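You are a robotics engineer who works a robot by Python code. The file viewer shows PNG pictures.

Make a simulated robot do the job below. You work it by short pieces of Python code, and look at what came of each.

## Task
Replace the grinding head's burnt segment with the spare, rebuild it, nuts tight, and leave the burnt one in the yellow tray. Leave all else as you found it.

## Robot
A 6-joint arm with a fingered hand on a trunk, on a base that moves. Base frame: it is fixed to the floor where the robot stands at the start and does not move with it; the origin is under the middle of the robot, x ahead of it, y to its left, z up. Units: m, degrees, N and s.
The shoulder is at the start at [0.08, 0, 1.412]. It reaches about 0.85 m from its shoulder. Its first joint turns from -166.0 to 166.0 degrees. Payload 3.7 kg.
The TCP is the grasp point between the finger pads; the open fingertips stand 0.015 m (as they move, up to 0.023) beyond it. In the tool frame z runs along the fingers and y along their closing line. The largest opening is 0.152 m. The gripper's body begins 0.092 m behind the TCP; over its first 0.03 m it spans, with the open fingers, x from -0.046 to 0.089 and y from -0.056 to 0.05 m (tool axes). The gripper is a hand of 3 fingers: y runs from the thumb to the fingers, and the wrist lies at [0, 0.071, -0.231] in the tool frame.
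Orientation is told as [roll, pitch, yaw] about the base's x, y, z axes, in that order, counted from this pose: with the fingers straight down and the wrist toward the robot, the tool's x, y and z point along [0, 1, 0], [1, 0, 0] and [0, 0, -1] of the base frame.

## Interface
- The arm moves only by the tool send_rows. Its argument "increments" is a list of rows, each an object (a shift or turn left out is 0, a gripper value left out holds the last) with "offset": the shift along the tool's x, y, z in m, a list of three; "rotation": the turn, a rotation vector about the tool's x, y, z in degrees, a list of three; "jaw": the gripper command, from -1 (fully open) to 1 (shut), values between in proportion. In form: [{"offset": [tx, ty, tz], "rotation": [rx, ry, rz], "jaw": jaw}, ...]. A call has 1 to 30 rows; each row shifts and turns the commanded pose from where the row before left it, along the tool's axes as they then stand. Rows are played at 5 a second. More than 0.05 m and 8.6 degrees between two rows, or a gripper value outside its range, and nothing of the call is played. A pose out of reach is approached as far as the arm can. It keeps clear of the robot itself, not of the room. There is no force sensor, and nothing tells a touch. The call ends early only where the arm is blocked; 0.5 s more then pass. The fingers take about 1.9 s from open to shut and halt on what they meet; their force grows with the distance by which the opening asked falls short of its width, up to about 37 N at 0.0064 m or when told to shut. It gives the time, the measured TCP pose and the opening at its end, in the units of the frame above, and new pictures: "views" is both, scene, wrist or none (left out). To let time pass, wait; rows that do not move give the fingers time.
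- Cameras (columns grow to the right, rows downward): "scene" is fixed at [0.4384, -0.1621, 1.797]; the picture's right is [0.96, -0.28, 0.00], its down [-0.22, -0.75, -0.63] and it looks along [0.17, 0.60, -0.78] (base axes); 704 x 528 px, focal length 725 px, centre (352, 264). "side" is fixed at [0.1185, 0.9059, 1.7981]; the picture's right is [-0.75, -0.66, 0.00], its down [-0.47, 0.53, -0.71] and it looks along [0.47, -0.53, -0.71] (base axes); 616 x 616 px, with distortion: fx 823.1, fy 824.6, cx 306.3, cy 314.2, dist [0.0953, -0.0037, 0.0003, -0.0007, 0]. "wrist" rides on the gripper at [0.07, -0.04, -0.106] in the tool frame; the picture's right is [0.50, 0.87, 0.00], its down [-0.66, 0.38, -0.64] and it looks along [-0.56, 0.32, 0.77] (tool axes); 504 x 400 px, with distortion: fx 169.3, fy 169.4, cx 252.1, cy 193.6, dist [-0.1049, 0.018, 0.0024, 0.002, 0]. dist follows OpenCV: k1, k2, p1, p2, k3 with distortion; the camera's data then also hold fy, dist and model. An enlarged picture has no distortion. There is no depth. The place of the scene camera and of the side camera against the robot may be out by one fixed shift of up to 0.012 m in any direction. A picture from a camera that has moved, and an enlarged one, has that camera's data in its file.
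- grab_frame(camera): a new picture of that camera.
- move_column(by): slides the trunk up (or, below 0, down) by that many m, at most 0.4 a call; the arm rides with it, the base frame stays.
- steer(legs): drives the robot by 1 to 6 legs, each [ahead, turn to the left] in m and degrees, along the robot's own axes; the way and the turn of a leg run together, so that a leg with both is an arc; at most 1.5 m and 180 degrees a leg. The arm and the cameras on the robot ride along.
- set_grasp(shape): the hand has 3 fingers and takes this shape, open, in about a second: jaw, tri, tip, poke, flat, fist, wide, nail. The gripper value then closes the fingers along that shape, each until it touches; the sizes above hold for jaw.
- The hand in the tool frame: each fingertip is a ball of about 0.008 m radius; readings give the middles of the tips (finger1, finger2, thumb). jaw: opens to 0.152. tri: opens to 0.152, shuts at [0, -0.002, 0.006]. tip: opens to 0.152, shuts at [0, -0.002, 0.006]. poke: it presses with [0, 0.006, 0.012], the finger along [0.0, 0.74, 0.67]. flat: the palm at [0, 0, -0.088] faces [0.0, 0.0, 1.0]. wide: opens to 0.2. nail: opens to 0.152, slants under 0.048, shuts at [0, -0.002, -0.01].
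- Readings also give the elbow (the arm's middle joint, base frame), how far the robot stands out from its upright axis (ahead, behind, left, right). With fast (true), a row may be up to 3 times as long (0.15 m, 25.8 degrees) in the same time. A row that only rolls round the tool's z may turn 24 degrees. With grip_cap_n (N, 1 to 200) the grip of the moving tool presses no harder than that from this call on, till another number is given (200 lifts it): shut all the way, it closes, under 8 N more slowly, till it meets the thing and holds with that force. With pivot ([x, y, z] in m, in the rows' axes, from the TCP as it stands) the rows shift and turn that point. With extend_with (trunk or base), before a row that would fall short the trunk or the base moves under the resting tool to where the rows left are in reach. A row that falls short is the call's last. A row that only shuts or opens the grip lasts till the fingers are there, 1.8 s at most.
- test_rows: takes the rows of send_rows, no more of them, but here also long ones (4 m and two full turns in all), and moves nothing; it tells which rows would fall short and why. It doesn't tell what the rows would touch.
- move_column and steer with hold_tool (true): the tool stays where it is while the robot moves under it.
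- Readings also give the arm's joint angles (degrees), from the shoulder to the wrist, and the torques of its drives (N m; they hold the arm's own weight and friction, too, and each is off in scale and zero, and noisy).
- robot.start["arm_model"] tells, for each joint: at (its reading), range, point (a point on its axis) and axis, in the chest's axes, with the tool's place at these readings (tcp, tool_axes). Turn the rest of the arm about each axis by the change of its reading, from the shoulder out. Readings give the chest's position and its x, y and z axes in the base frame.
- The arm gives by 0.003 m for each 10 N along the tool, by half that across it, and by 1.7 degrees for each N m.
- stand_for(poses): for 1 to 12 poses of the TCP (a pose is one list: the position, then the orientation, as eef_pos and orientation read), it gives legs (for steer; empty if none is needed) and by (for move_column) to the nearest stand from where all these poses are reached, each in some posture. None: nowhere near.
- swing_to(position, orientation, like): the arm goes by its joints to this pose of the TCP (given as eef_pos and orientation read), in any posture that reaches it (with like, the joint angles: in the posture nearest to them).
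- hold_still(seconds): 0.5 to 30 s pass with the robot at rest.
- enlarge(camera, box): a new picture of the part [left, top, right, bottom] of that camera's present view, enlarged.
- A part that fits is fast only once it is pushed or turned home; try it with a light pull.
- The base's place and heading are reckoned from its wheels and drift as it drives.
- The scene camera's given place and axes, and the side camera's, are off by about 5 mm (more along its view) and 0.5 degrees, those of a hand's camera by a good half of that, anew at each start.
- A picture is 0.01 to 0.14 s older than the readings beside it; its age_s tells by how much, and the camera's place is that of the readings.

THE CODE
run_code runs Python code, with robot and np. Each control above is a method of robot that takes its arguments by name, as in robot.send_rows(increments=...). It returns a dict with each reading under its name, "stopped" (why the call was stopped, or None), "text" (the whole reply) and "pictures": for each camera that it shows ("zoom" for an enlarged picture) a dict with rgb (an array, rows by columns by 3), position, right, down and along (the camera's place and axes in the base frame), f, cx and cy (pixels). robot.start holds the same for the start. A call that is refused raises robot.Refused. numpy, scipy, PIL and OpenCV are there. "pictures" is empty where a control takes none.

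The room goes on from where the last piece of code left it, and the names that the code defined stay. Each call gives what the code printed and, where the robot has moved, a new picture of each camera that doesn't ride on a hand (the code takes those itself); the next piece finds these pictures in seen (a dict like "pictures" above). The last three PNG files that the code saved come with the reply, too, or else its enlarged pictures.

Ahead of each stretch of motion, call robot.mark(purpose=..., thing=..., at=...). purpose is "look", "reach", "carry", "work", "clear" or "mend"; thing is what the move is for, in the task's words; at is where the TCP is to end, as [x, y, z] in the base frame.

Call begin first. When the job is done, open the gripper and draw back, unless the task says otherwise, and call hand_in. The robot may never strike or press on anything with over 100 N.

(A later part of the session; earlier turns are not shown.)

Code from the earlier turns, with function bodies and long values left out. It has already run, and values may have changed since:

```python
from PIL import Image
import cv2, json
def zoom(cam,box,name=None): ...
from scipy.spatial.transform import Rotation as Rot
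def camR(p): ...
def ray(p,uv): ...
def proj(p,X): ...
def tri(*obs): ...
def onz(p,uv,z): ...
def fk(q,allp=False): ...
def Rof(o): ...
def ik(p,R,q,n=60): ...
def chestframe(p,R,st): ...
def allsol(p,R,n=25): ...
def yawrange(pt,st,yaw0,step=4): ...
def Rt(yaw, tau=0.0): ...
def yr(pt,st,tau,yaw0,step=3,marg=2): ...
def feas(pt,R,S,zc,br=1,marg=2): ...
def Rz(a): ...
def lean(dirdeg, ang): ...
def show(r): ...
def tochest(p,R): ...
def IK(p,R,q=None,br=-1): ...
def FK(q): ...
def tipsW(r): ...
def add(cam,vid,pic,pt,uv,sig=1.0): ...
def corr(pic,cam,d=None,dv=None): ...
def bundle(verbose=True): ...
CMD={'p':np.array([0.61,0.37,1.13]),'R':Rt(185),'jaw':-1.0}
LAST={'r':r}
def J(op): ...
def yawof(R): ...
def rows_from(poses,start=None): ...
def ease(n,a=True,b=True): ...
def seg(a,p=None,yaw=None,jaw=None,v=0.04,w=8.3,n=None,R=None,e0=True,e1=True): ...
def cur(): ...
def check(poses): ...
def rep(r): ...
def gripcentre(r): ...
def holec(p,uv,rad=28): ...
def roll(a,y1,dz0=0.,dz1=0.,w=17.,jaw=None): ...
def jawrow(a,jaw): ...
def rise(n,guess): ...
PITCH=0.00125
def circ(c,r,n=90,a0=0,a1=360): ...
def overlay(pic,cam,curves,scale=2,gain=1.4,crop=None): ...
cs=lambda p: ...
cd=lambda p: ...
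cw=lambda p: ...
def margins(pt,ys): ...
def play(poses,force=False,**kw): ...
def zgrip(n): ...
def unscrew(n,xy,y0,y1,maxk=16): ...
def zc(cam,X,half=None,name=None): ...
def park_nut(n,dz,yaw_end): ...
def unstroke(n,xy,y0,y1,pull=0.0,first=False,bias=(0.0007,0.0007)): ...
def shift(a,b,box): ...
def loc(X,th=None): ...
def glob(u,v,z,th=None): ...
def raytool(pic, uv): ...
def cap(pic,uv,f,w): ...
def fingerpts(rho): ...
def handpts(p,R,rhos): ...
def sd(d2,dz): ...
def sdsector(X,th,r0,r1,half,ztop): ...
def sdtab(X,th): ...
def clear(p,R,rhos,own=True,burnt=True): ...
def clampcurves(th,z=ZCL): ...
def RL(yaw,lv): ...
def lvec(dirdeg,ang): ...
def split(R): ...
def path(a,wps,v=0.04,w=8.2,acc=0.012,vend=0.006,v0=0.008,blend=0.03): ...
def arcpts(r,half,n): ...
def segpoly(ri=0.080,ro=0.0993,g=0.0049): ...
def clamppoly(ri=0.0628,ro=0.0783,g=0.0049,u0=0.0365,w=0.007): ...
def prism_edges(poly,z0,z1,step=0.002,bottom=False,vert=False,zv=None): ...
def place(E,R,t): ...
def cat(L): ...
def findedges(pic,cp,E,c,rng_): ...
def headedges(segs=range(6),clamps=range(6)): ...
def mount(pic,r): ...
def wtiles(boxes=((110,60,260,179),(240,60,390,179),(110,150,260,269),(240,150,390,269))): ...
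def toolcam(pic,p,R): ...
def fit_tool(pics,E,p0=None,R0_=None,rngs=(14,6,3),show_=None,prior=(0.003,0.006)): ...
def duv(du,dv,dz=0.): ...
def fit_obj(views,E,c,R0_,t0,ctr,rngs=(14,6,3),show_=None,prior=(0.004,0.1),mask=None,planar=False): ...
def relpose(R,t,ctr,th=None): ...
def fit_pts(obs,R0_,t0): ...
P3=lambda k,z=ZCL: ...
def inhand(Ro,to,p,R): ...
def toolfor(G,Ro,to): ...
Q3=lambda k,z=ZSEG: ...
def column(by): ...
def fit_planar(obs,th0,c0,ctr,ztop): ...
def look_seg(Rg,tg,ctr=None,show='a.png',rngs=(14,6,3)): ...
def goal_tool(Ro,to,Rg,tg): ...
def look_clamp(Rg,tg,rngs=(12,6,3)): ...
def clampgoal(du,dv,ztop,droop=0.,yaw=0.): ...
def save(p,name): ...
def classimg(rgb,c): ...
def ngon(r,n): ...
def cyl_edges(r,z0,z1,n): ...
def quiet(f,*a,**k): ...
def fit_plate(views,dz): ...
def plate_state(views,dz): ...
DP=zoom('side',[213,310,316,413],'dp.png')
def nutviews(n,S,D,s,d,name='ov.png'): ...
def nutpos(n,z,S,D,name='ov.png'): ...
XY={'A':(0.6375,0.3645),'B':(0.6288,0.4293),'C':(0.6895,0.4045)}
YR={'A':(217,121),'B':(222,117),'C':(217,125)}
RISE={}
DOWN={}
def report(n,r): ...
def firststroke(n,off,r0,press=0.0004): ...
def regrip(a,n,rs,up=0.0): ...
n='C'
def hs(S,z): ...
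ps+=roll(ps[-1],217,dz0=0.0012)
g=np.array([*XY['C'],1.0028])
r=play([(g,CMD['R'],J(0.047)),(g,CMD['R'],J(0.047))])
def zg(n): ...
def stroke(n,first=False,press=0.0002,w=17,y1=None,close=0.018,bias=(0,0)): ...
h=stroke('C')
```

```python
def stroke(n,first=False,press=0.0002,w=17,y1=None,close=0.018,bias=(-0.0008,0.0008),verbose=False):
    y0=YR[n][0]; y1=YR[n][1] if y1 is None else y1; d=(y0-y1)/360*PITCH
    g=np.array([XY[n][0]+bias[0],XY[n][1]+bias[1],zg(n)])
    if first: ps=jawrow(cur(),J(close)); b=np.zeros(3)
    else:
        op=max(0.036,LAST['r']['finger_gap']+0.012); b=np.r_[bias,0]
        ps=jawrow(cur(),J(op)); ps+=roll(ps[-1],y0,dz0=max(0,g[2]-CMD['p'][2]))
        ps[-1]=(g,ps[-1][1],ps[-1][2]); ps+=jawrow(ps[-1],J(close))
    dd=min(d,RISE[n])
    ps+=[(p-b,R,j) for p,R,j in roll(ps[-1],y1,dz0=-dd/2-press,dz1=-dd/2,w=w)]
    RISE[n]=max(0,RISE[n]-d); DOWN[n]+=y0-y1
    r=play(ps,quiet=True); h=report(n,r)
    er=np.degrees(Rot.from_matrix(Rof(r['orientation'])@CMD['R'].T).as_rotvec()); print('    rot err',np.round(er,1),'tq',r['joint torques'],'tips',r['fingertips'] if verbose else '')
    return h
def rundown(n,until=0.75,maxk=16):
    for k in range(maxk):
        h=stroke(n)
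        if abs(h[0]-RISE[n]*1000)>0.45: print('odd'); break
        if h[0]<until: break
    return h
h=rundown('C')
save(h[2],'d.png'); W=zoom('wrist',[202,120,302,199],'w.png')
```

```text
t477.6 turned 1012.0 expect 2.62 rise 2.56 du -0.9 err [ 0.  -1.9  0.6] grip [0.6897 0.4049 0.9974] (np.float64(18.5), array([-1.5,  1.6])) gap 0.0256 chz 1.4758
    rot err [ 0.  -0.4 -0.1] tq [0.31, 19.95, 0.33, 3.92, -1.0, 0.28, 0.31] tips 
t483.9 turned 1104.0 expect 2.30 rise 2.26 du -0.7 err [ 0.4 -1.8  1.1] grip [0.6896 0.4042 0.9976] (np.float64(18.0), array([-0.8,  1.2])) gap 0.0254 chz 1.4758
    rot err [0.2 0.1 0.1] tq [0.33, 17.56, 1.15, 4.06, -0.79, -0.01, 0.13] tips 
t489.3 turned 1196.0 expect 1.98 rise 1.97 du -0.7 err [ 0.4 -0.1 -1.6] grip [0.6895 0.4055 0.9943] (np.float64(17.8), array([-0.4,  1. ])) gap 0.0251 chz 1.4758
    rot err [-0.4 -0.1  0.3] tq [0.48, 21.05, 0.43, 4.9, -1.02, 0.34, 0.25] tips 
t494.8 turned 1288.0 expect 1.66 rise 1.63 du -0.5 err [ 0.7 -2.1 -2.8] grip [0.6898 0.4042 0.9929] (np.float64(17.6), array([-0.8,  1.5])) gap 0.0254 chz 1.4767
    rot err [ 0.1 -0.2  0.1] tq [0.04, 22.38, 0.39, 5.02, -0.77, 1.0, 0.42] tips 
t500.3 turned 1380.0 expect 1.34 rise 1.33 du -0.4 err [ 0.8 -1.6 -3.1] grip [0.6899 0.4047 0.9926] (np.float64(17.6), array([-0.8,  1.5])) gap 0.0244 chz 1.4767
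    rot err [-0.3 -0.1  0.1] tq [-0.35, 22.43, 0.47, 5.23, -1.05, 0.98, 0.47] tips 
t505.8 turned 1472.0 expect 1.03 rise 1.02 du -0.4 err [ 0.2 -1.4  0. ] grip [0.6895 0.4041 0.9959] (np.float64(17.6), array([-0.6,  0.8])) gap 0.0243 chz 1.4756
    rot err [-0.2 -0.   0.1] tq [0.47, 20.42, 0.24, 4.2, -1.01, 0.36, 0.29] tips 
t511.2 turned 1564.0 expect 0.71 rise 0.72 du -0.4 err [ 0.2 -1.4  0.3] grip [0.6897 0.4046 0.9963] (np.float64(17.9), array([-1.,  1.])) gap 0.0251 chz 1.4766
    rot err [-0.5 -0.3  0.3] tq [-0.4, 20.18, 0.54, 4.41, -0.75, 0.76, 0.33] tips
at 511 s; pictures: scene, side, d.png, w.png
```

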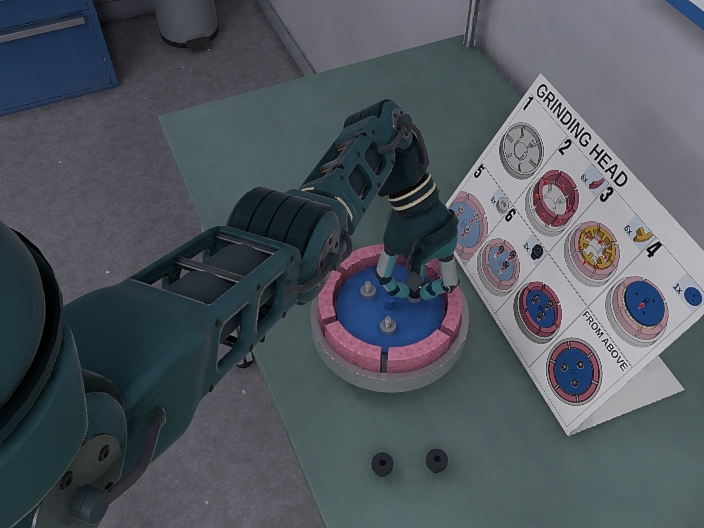

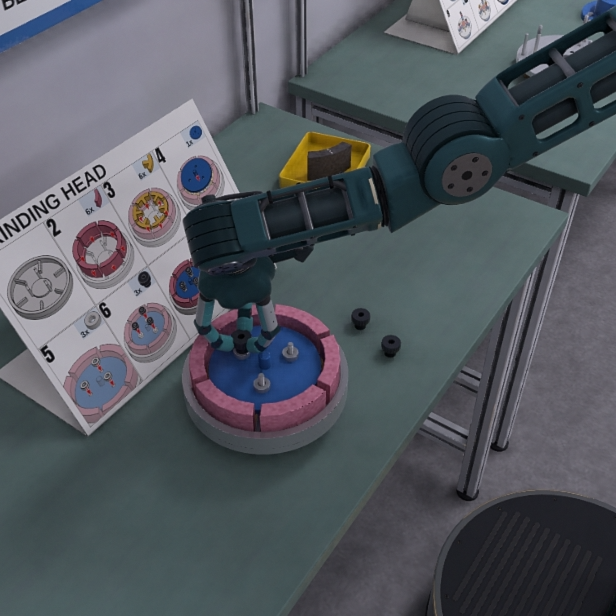

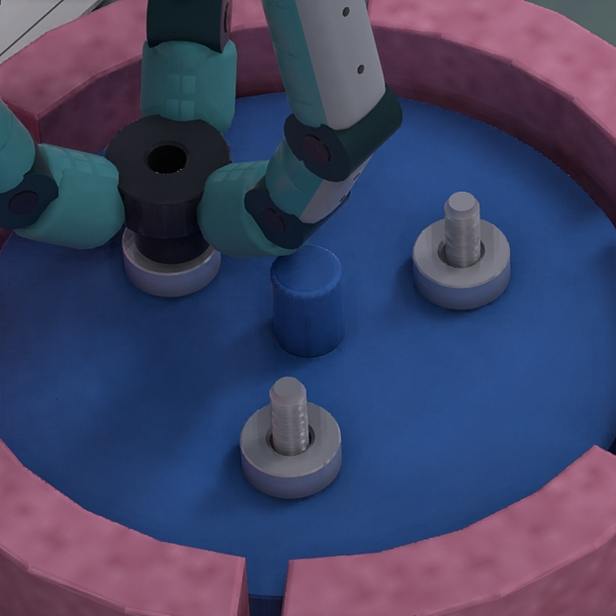

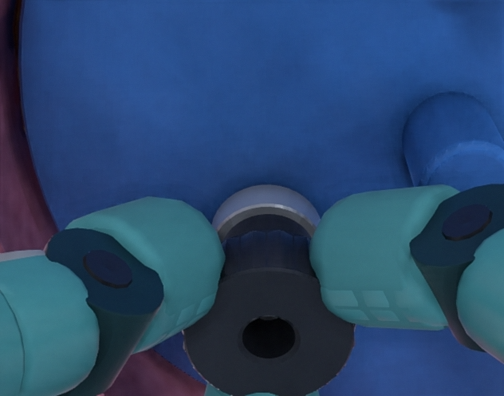

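```python
def headmove(z):
    return 'head',shift(DP,z,[230,545,310,610])[:2],shift(DP,z,[560,425,612,500])[:2]
for k in range(2):
    h=stroke('C',verbose=True); print(headmove(h[2]))
save(h[2],'d.png'); W=zoom('wrist',[202,120,302,199],'w.png')
```

```text
t516.4 turned 1656.0 expect 0.39 rise 0.41 du -0.4 err [-0.3 -2.2 -2.8] grip [0.6893 0.4038 0.9926] (np.float64(17.9), array([-1.,  1.])) gap 0.0235 chz 1.4764
    rot err [-0.1 -0.4 -0.1] tq [-0.22, 20.51, 0.81, 5.18, -0.72, 0.04, 0.19] tips [[0.0151, 0.0089, 0.0048], [-0.0165, 0.01, 0.0052], [0.0003, -0.0169, 0.0054]]
('head', array([ 0.06, -0.02]), array([0.03, 0.04]))
t521.8 turned 1748.0 expect 0.07 rise 0.06 du -0.2 err [-0.6 -1.9 -2.3] grip [0.6893 0.4038 0.9938] (np.float64(18.0), array([-1.2,  0.6])) gap 0.0247 chz 1.476
    rot err [ 0.  -0.4  0. ] tq [-0.14, 20.59, 0.76, 5.45, -0.93, 0.91, 0.35] tips [[0.0156, 0.0072, 0.0043], [-0.0165, 0.01, 0.0052], [0.0002, -0.0174, 0.0037]]
('head', array([ 0.05, -0.01]), array([0.04, 0.04]))
at 522 s; pictures: scene, side, d.png, w.png
```

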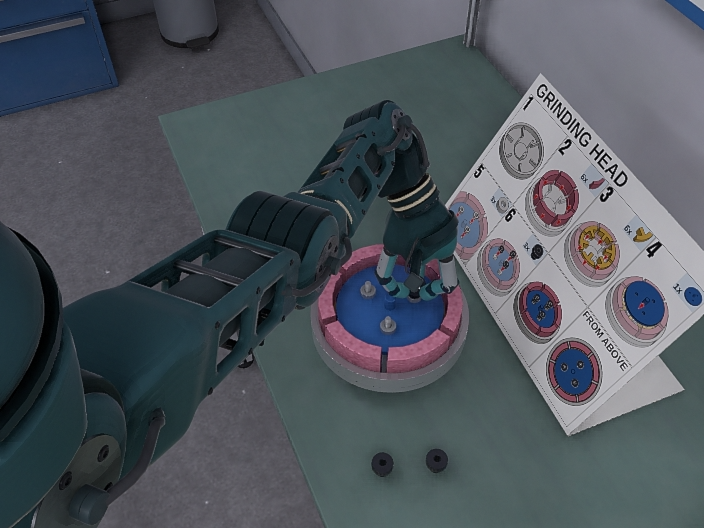

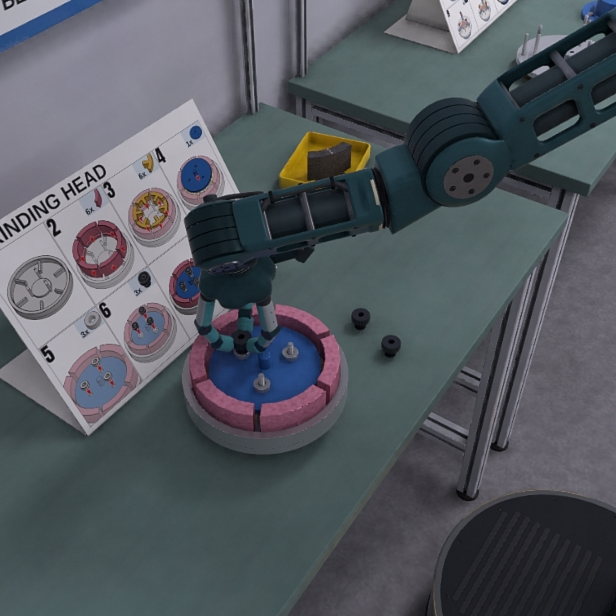

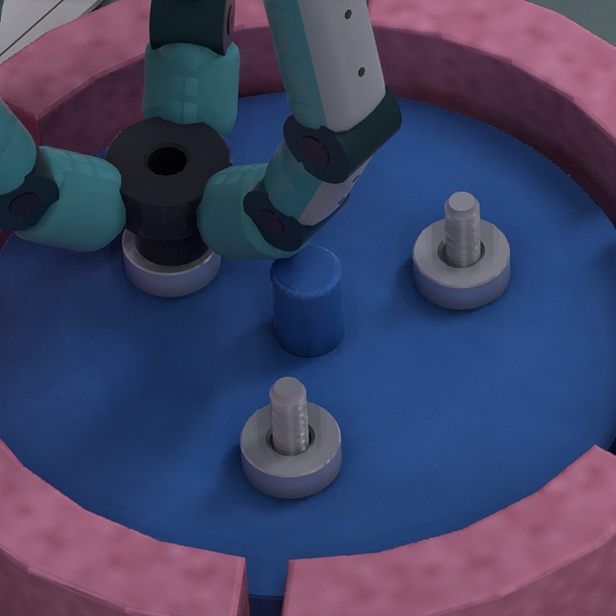

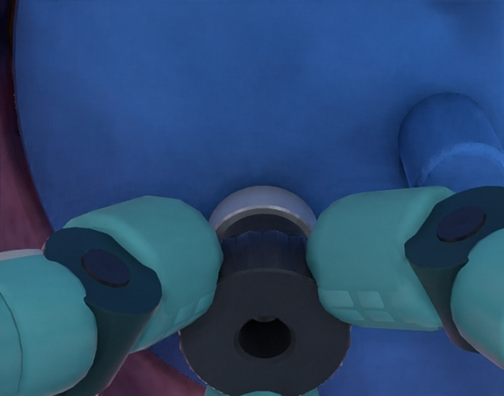

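```python
def windback(n,y0,close=0.016,bias=(-0.0008,0.0008)):
    g=np.array([XY[n][0]+bias[0],XY[n][1]+bias[1],zg(n)]); op=max(0.036,LAST['r']['finger_gap']+0.012)
    ps=jawrow(cur(),J(op)); ps+=roll(ps[-1],y0,dz0=max(0,g[2]-CMD['p'][2])); ps[-1]=(g,ps[-1][1],ps[-1][2]); ps+=jawrow(ps[-1],J(close)); return ps
def tinfo(n,r,name):
    er=np.degrees(Rot.from_matrix(Rof(r['orientation'])@CMD['R'].T).as_rotvec()); h=rise(n,0.)
    print(f"t{r['time_s']} yaw {yawof(CMD['R']):.0f} rise {h[:2]} rot err {np.round(er,1)} err {np.round((np.array(r['eef_pos'])-CMD['p'])*1000,1)} tq {r['joint torques']} gap {r['finger_gap']}\n   tips {r['fingertips']}",headmove(zoom('side',[213,310,316,413])))
    return zoom('wrist',[222,140,282,188],name),h[2]
ps=windback('C',217); r=play(ps,quiet=True); W0,Z0=tinfo('C',r,'w0.png')
p=np.array([*XY['C'],CMD['p'][2]])
r=play(seg(cur(),p,177,w=7.5),quiet=True); W1,Z1=tinfo('C',r,'w1.png')
```

```text
t525.9 yaw 217 rise (np.float64(0.2), np.float64(-1.5)) rot err [-0.  -0.1  0.1] err [ 3.4  0.2 -2.2] tq [-0.74, 14.5, 0.75, 4.0, 0.3, 0.17, 0.14] gap 0.0225
   tips [[0.0154, 0.0085, 0.005], [-0.0165, 0.01, 0.0052], [-0.0006, -0.0157, 0.0053]] ('head', array([-0.03,  0.12]), array([0.03, 0.15]))
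t527.8 yaw 177 rise (np.float64(-0.07), np.float64(0.1)) rot err [ 0.3 -0.   0.3] err [ 3.2 -1.2 -2.3] tq [-1.26, 16.96, 0.3, 4.97, -0.32, 0.28, 0.18] gap 0.0225
   tips [[0.0154, 0.0085, 0.005], [-0.0165, 0.01, 0.0052], [-0.0006, -0.0157, 0.0053]] ('head', array([ 0.03, -0.  ]), array([-0.01,  0.06]))
at 528 s; pictures: scene, side, w0.png, w1.png
```

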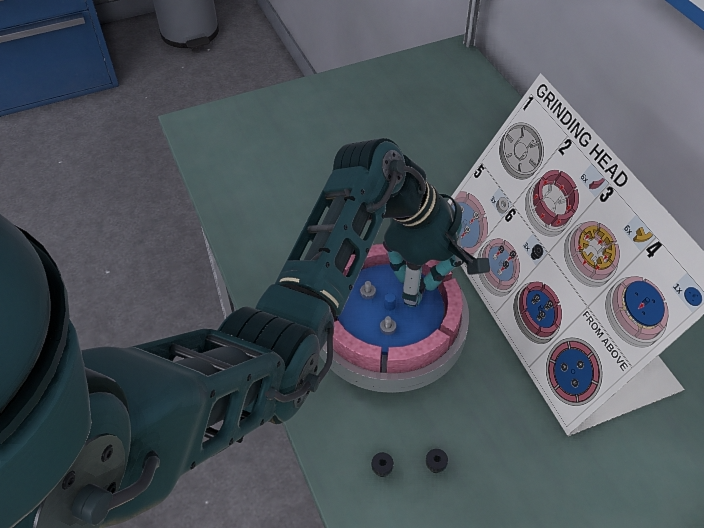

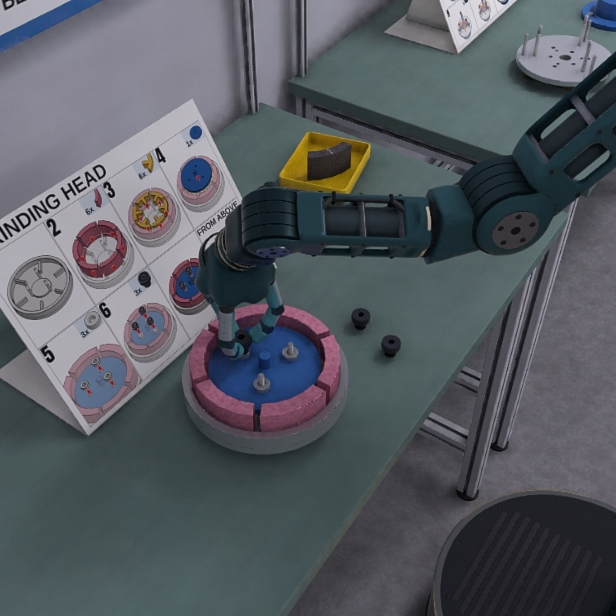

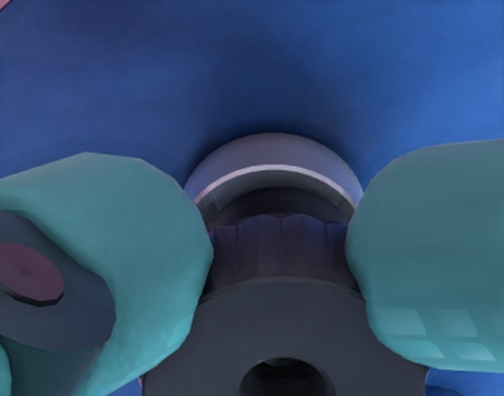

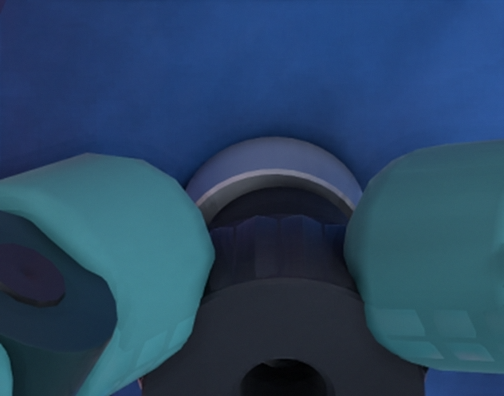

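```python
def knurl(*Ws,name='k.png'):
    ims=[]
    for W in Ws:
        a=W['rgb'][190:300,190:370].astype(np.float32).mean(2); lo,hi=np.percentile(a[35:85,40:150],[1,99]); a=np.clip((a-lo+5)/(hi-lo+10),0,1)*255
        ims.append(cv2.resize(a.astype(np.uint8),None,fx=3,fy=2,interpolation=cv2.INTER_CUBIC))
    Image.fromarray(np.vstack(ims)).save(name)
r=play(seg(cur(),None,155,w=7.5),quiet=True); W2,Z2=tinfo('C',r,'w2.png'); knurl(W0,W1,W2)
```

```text
t529.0 yaw 155 rise (np.float64(-0.11), np.float64(0.2)) rot err [-0.3 -0.3  0.3] err [ 2.1 -1.2 -1.8] tq [-1.1, 18.68, 0.2, 5.44, -0.12, 0.52, 0.31] gap 0.0222
   tips [[0.0154, 0.0085, 0.005], [-0.0165, 0.01, 0.0052], [-0.0006, -0.0157, 0.0053]] ('head', array([0.03, 0.01]), array([-0.02,  0.05]))
at 529 s; pictures: scene, side, w2.png, k.png
```

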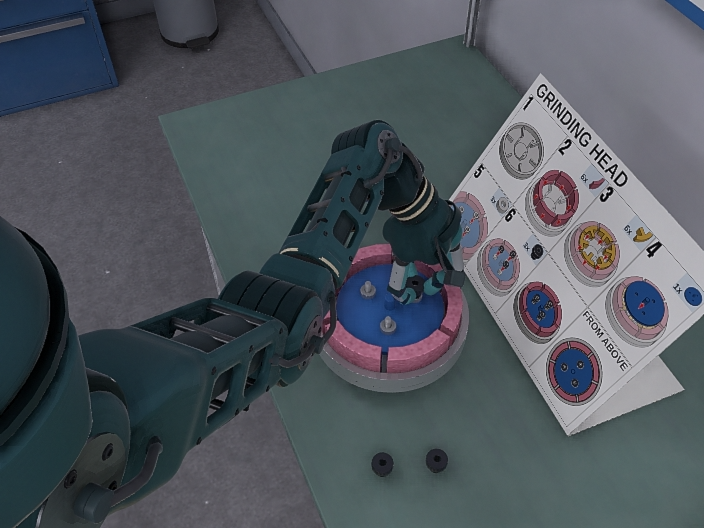

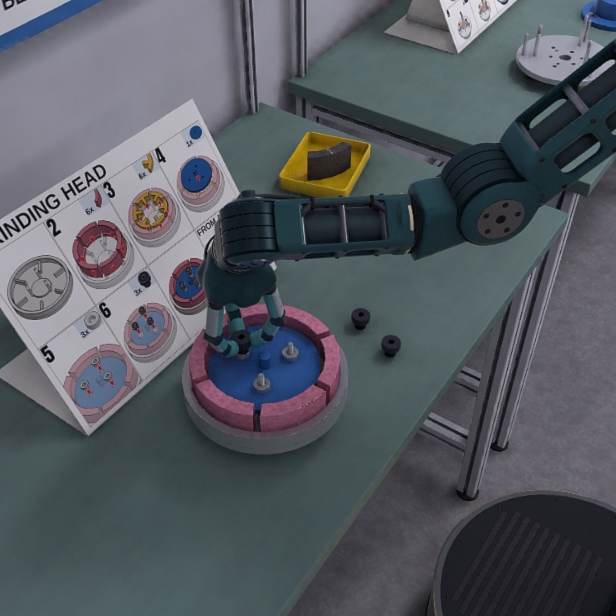

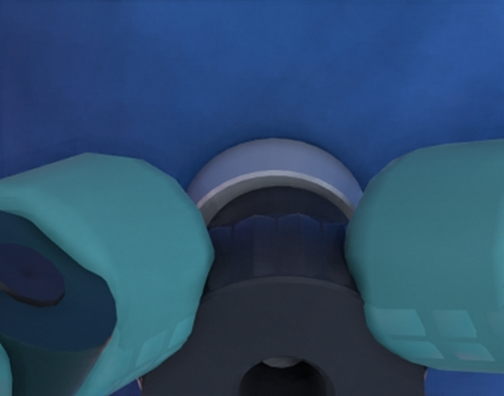

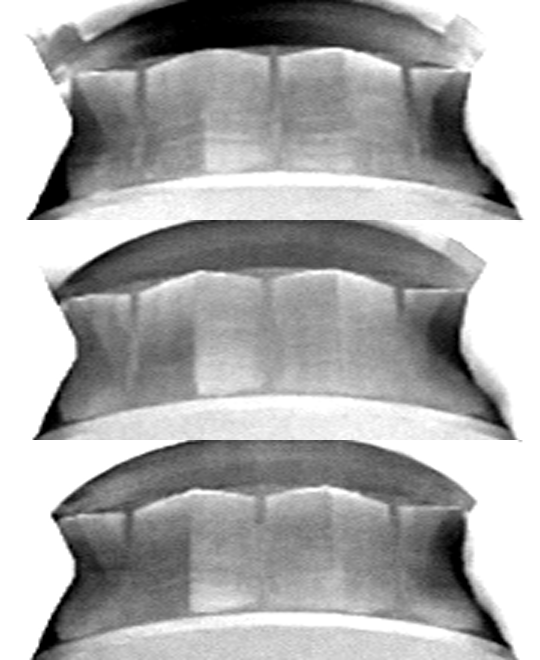

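```python
r=play(seg(cur(),None,146,w=5),quiet=True); W3,Z3=tinfo('C',r,'w3.png'); knurl(W0,W1,W2,W3)
```

```text
t529.9 yaw 146 rise (np.float64(-0.14), np.float64(0.2)) rot err [-0.2  0.3  0.1] err [ 1.8 -1.3 -1.8] tq [-1.45, 20.53, -0.06, 5.44, -0.33, 0.88, 0.35] gap 0.0222
   tips [[0.0154, 0.0085, 0.005], [-0.0165, 0.01, 0.0052], [-0.0006, -0.0157, 0.0053]] ('head', array([ 0.07, -0.06]), array([-0.05,  0.07]))
at 530 s; pictures: scene, side, w3.png, k.png
```

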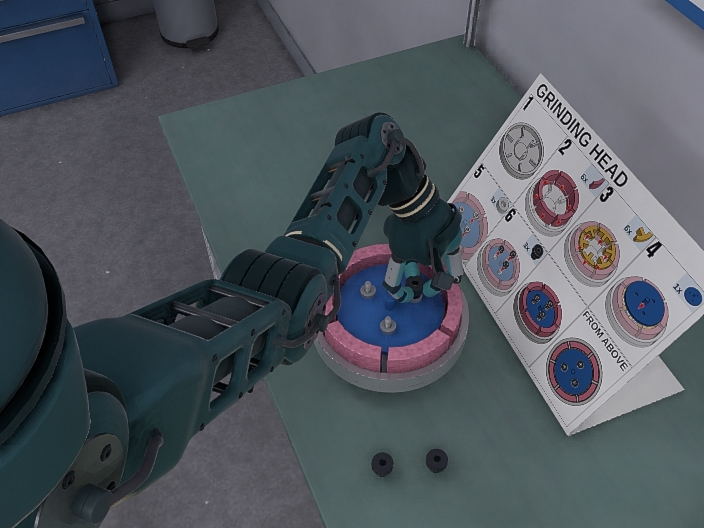

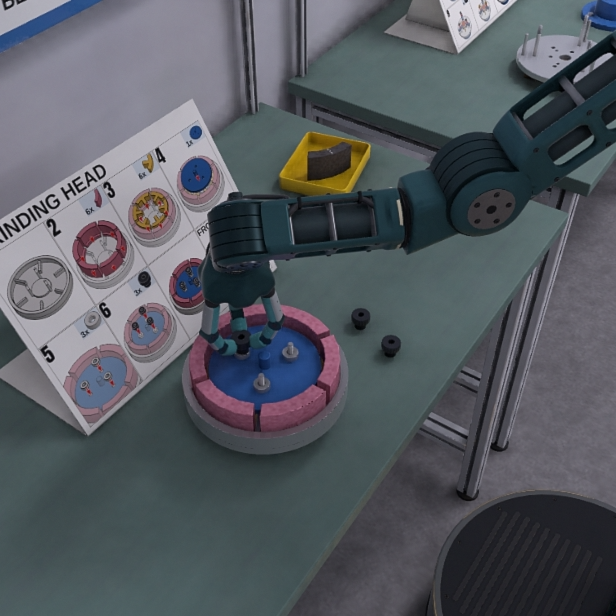

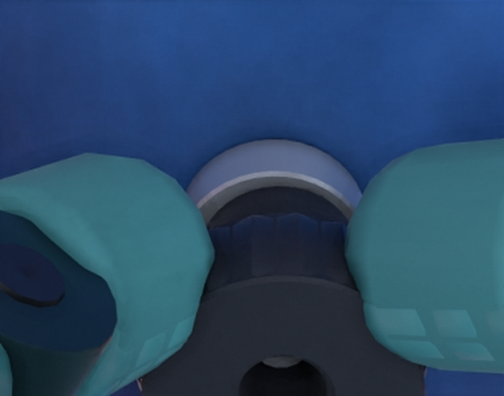

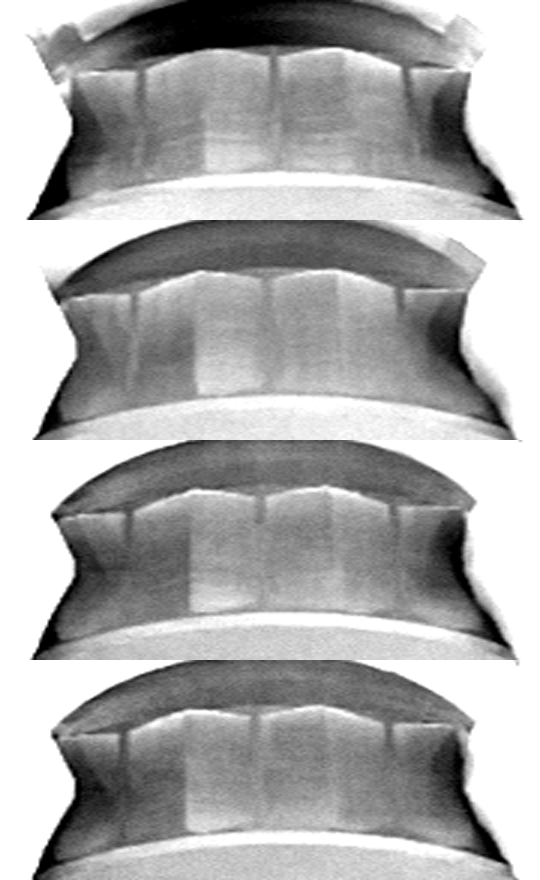

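```python
r=play(seg(cur(),None,135,w=5.5),quiet=True); W4,Z4=tinfo('C',r,'w4.png')
r=play(seg(cur(),None,125,w=5.5),quiet=True); W5,Z5=tinfo('C',r,'w5.png'); knurl(W2,W3,W4,W5)
```

```text
t530.8 yaw 135 rise (np.float64(-0.13), np.float64(-0.0)) rot err [-0.4  0.4  0.5] err [ 2.7 -2.2 -2.3] tq [-0.97, 21.85, 0.49, 5.69, -0.3, 0.84, 0.48] gap 0.0222
   tips [[0.0154, 0.0085, 0.005], [-0.0165, 0.01, 0.0052], [-0.0006, -0.0157, 0.0053]] ('head', array([ 0.05, -0.04]), array([-0.  ,  0.06]))
t531.9 yaw 125 rise (np.float64(-0.21), np.float64(-0.1)) rot err [-0.2  0.1  0.3] err [ 1.3 -1.9 -3.1] tq [-0.24, 21.68, 0.37, 5.66, -0.53, 0.8, 0.46] gap 0.022
   tips [[0.0154, 0.0085, 0.005], [-0.0165, 0.01, 0.0052], [-0.0006, -0.0157, 0.0053]] ('head', array([ 0.06, -0.02]), array([-0.02,  0.04]))
at 532 s; pictures: scene, side, w4.png, w5.png, k.png
```

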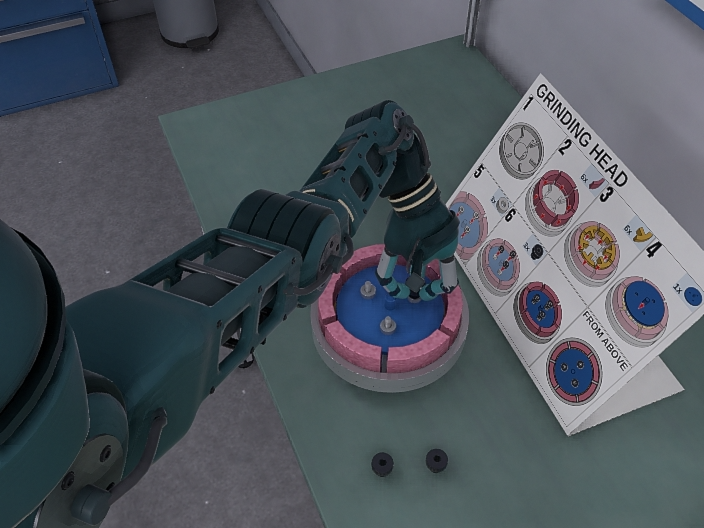

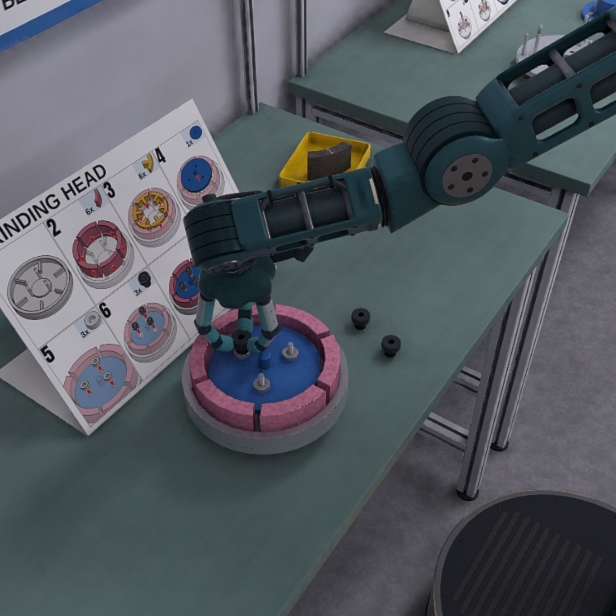

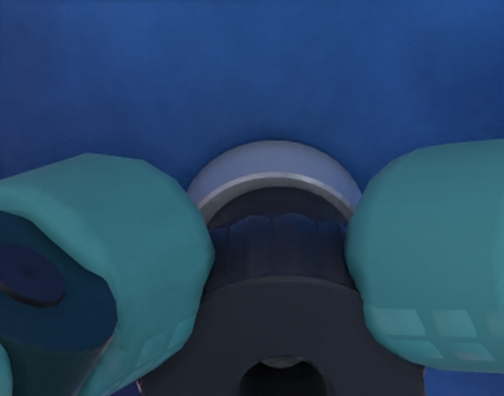

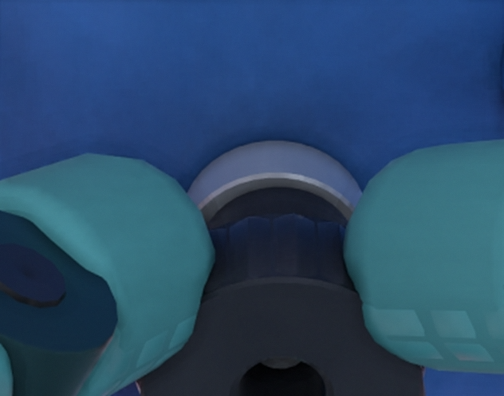

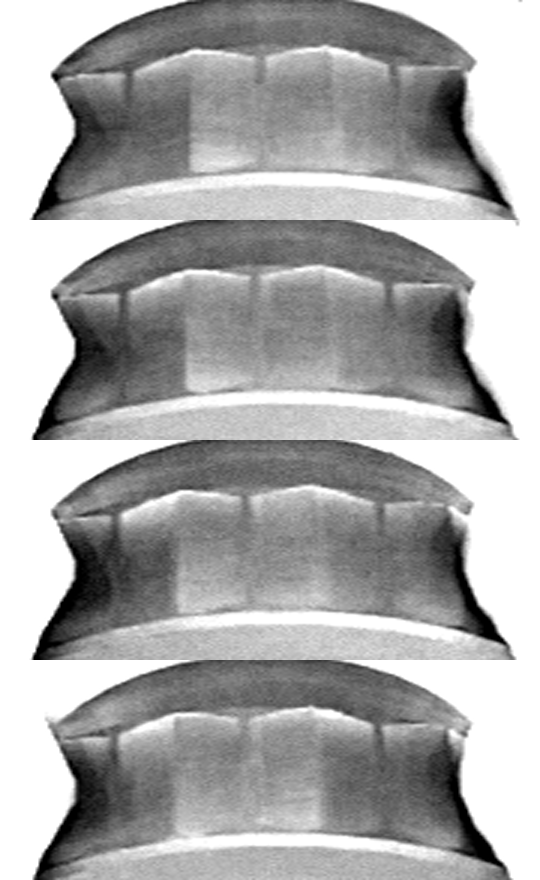

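```python
ps=windback('C',217); r=play(ps,quiet=True); W0,Z0=tinfo('C',r,None)
p=np.array([*XY['C'],CMD['p'][2]])
r=play(seg(cur(),p,190,w=7.5),quiet=True); W1,Z1=tinfo('C',r,'w1.png'); knurl(W0,W1)
```

```text
t536.7 yaw 217 rise (np.float64(-0.02), np.float64(-0.1)) rot err [-0.2 -0.1 -0.1] err [ 2.8 -0.8 -1.8] tq [-1.37, 15.35, 0.24, 5.28, 0.21, 0.29, 0.16] gap 0.0228
   tips [[0.0154, 0.0085, 0.005], [-0.0162, 0.0102, 0.0065], [0.0001, -0.0169, 0.005]] ('head', array([-0.03,  0.08]), array([-0.02,  0.13]))
t538.2 yaw 190 rise (np.float64(0.92), np.float64(-1.7)) rot err [-0.3 -0.2  0.8] err [ 2.1 -1.3 -1.7] tq [-0.77, 17.95, 0.26, 5.2, -0.28, 0.76, 0.38] gap 0.023
   tips [[0.0154, 0.0085, 0.005], [-0.0162, 0.0102, 0.0065], [0.0001, -0.0169, 0.005]] ('head', array([-0.02,  0.04]), array([-0.03,  0.05]))
at 538 s; pictures: scene, side, w1.png, k.png
```

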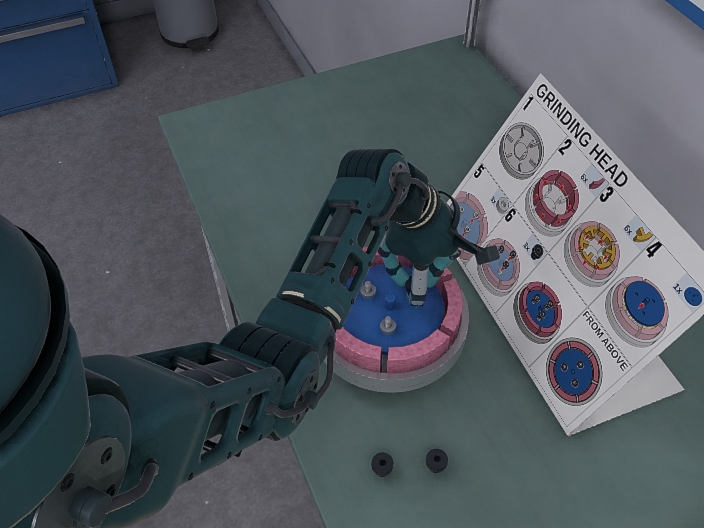

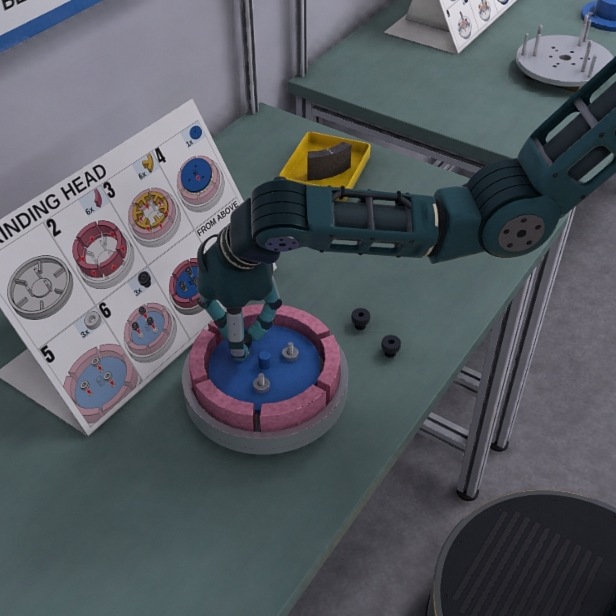

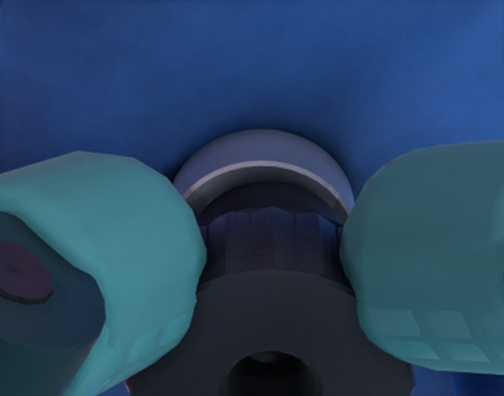

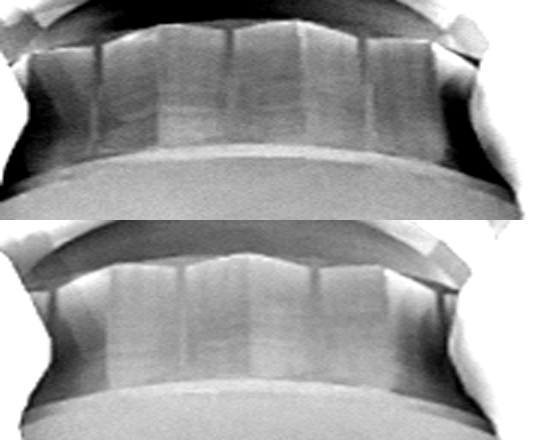

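```python
r=play(seg(cur(),None,183,w=5),quiet=True); W2,Z2=tinfo('C',r,'w2.png'); knurl(W0,W1,W2)
```

```text
t539.1 yaw 183 rise (np.float64(-0.1), np.float64(5.6)) rot err [-0.1 -0.1  0.6] err [ 1.9 -1.7 -1.7] tq [-1.48, 19.12, 0.58, 5.94, -0.01, 1.1, 0.53] gap 0.0229
   tips [[0.0149, 0.0081, 0.0052], [-0.0162, 0.0102, 0.0065], [0.0001, -0.0169, 0.005]] ('head', array([ 0.  , -0.01]), array([-0.05,  0.04]))
at 539 s; pictures: scene, side, w2.png, k.png
```

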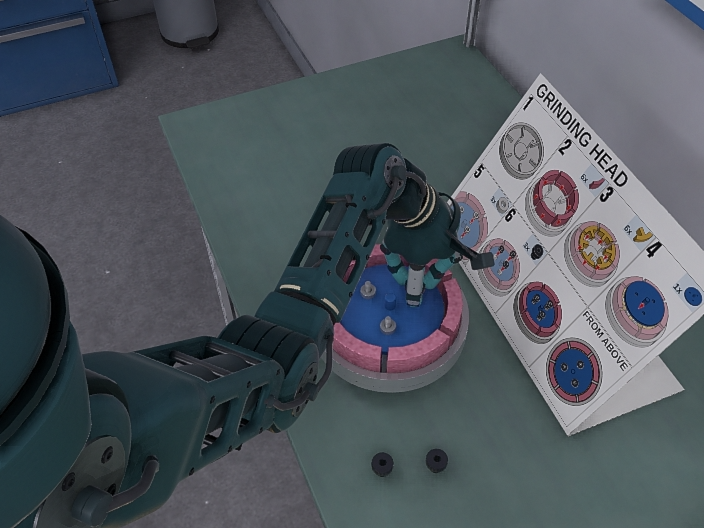

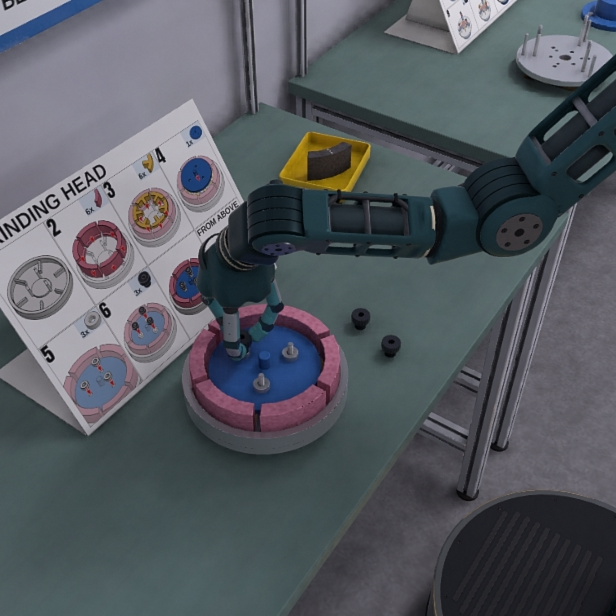

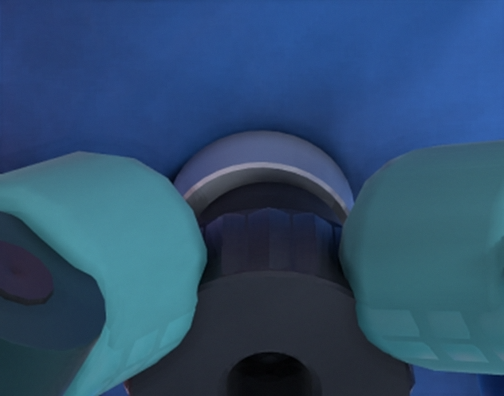

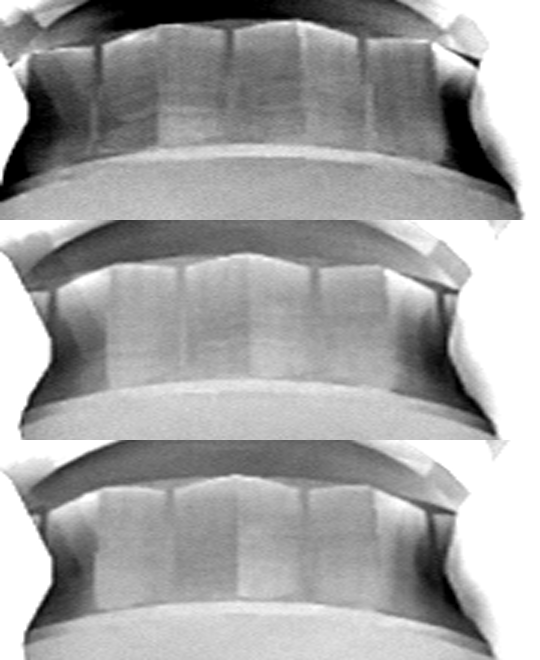

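```python
Ws=[W2]
for y in (172,161,150):
    r=play(seg(cur(),None,y,w=6),quiet=True); Wn,Zn=tinfo('C',r,None); Ws.append(Wn)
knurl(*Ws)
```

```text
t540.2 yaw 172 rise (np.float64(-0.3), np.float64(0.3)) rot err [0.2 0.1 1. ] err [ 2.1 -1.5 -2.5] tq [-0.44, 20.04, 0.51, 6.01, -0.53, 1.26, 0.5] gap 0.0229
   tips [[0.0134, 0.0084, 0.0047], [-0.0162, 0.0102, 0.0065], [-0.0005, -0.0163, 0.0034]] ('head', array([-0.01,  0.03]), array([-0.01,  0.07]))
t541.2 yaw 161 rise (np.float64(-0.28), np.float64(0.3)) rot err [-0.1  0.1  1.3] err [ 1.  -1.8 -1.6] tq [-0.75, 20.54, 0.6, 6.18, -0.35, 0.88, 0.79] gap 0.0229
   tips [[0.0134, 0.0084, 0.0047], [-0.0162, 0.0102, 0.0065], [0.0001, -0.0175, 0.0042]] ('head', array([0.01, 0.08]), array([-0.03,  0.07]))
t542.2 yaw 150 rise (np.float64(-0.28), np.float64(0.4)) rot err [-0.4 -0.1  0.9] err [-2.   1.  -0.9] tq [2.26, 20.14, 0.5, 5.03, -1.9, -0.02, 0.33] gap 0.0245
   tips [[0.0134, 0.0084, 0.0047], [-0.0155, 0.0085, 0.0054], [0.0003, -0.0194, 0.005]] ('head', array([0.05, 0.04]), array([-0.05,  0.07]))
at 542 s; pictures: scene, side, k.png
```

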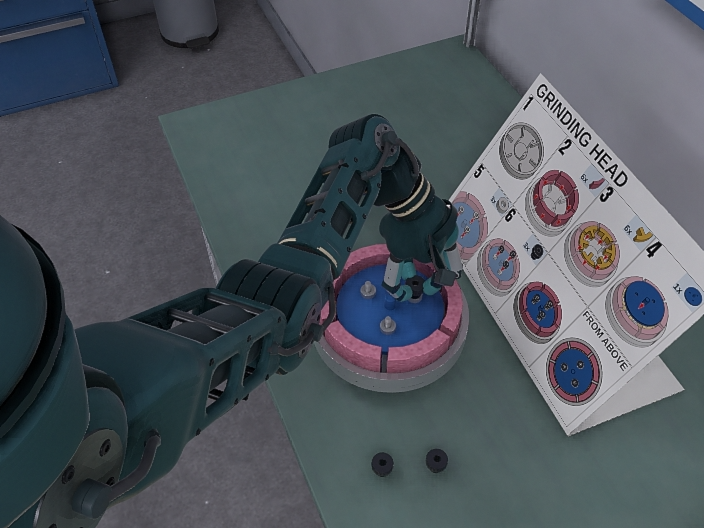

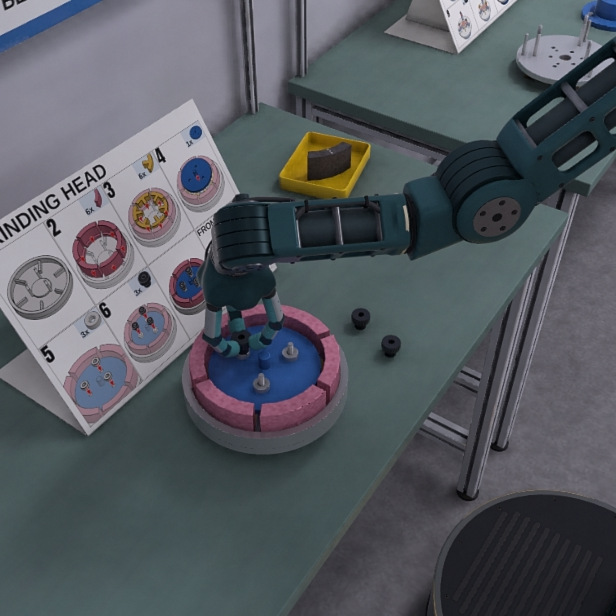

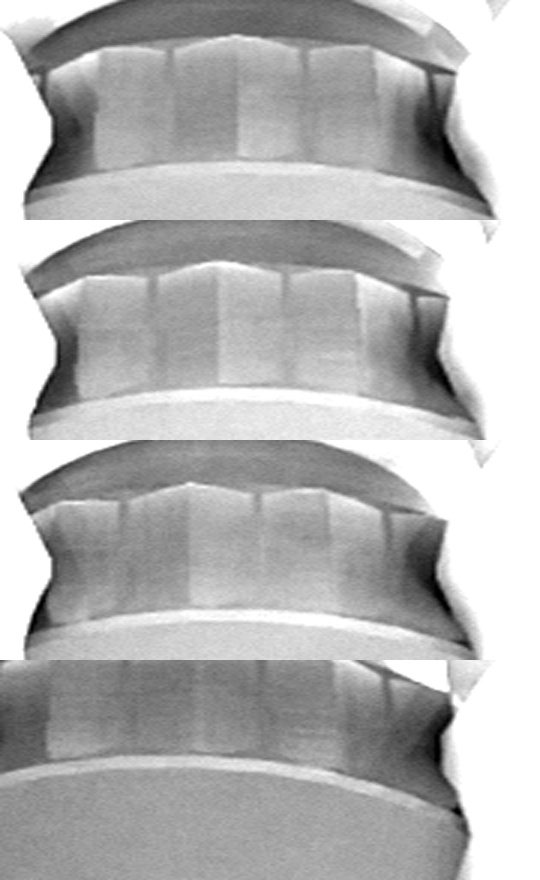

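```python
def fetch(g,yaw):
    p0=CMD['p'].copy(); y0=yawof(CMD['R'])
    robot.mark(purpose='clear',thing='tightened nut',at=[float(p0[0]),float(p0[1]),1.02])
    op=max(0.038,LAST['r']['finger_gap']+0.014)
    r=play(jawrow(cur(),J(op)))
    robot.mark(purpose='reach',thing='nut on the table',at=[float(x) for x in g])
    ps=seg(cur(),p0+[0,0,0.014],v=0.007,e1=False)
    ps+=path(ps[-1],[([p0[0],p0[1],1.038],y0+(yaw-y0)*0.25,None),([g[0],g[1]+0.045,1.034],y0+(yaw-y0)*0.85,J(0.036)),([g[0],g[1],0.97],yaw,None),(g,yaw,None)],v0=0.012,blend=[0.015,0.04,0.03],vend=0.004)
    print(len(ps),check(ps)); r=play(ps); print(gripcentre(r)); return r
r=fetch(np.array([0.6513,0.1932,0.9052]),172)
SP2=zoom('scene',[330,255,450,345],'sp.png'); DP2=zoom('side',[213,310,316,413],'dp.png'); print(rise('C',0.)[:2],headmove(DP2))
W=zoom('wrist',[202,120,302,199],'w.png')
```

```text
t544.3 cmd [0.6893 0.4046 1.001 ] yaw 150.0 | err mm [-0.3 -1.3  0.7] deg [-0.3 -0.2 -0.2] gap 0.0377 tipr [27.9 28.4 27.9] tipz [6.1 5.3 6.7] chz 1.4756
    q [-46.0, 42.4, 0.0, 51.5, -39.9, -88.7, -97.9] tq [-0.21, 16.85, 0.4, 4.04, -0.5, 0.06, 0.05]
14 (19.1, 6, array([ -39.,   21.,    0.,   99.,  -34.,  -96., -130.]))
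t547.4 cmd [0.6513 0.1932 0.9052] yaw 172.0 | err mm [ 1.1 -0.5 -0.3] deg [0. 0. 0.] gap 0.0355 tipr [26.6 26.1 27.2] tipz [6.8 5.8 5.7] chz 1.4756
    q [-26.5, 3.6, 0.0, 93.5, -27.5, -67.5, -134.5] tq [-0.49, 7.08, 0.17, 4.85, -0.5, 0.58, 0.06]
(array([0.6529, 0.1923, 0.8988]), np.float64(26.7), array([ 0.3, -0.5]))
(np.float64(-0.11), np.float64(-0.1)) ('head', array([-0.06,  0.04]), array([-0.04, -0.03]))
at 547 s; pictures: scene, side, sp.png, dp.png, w.png
```

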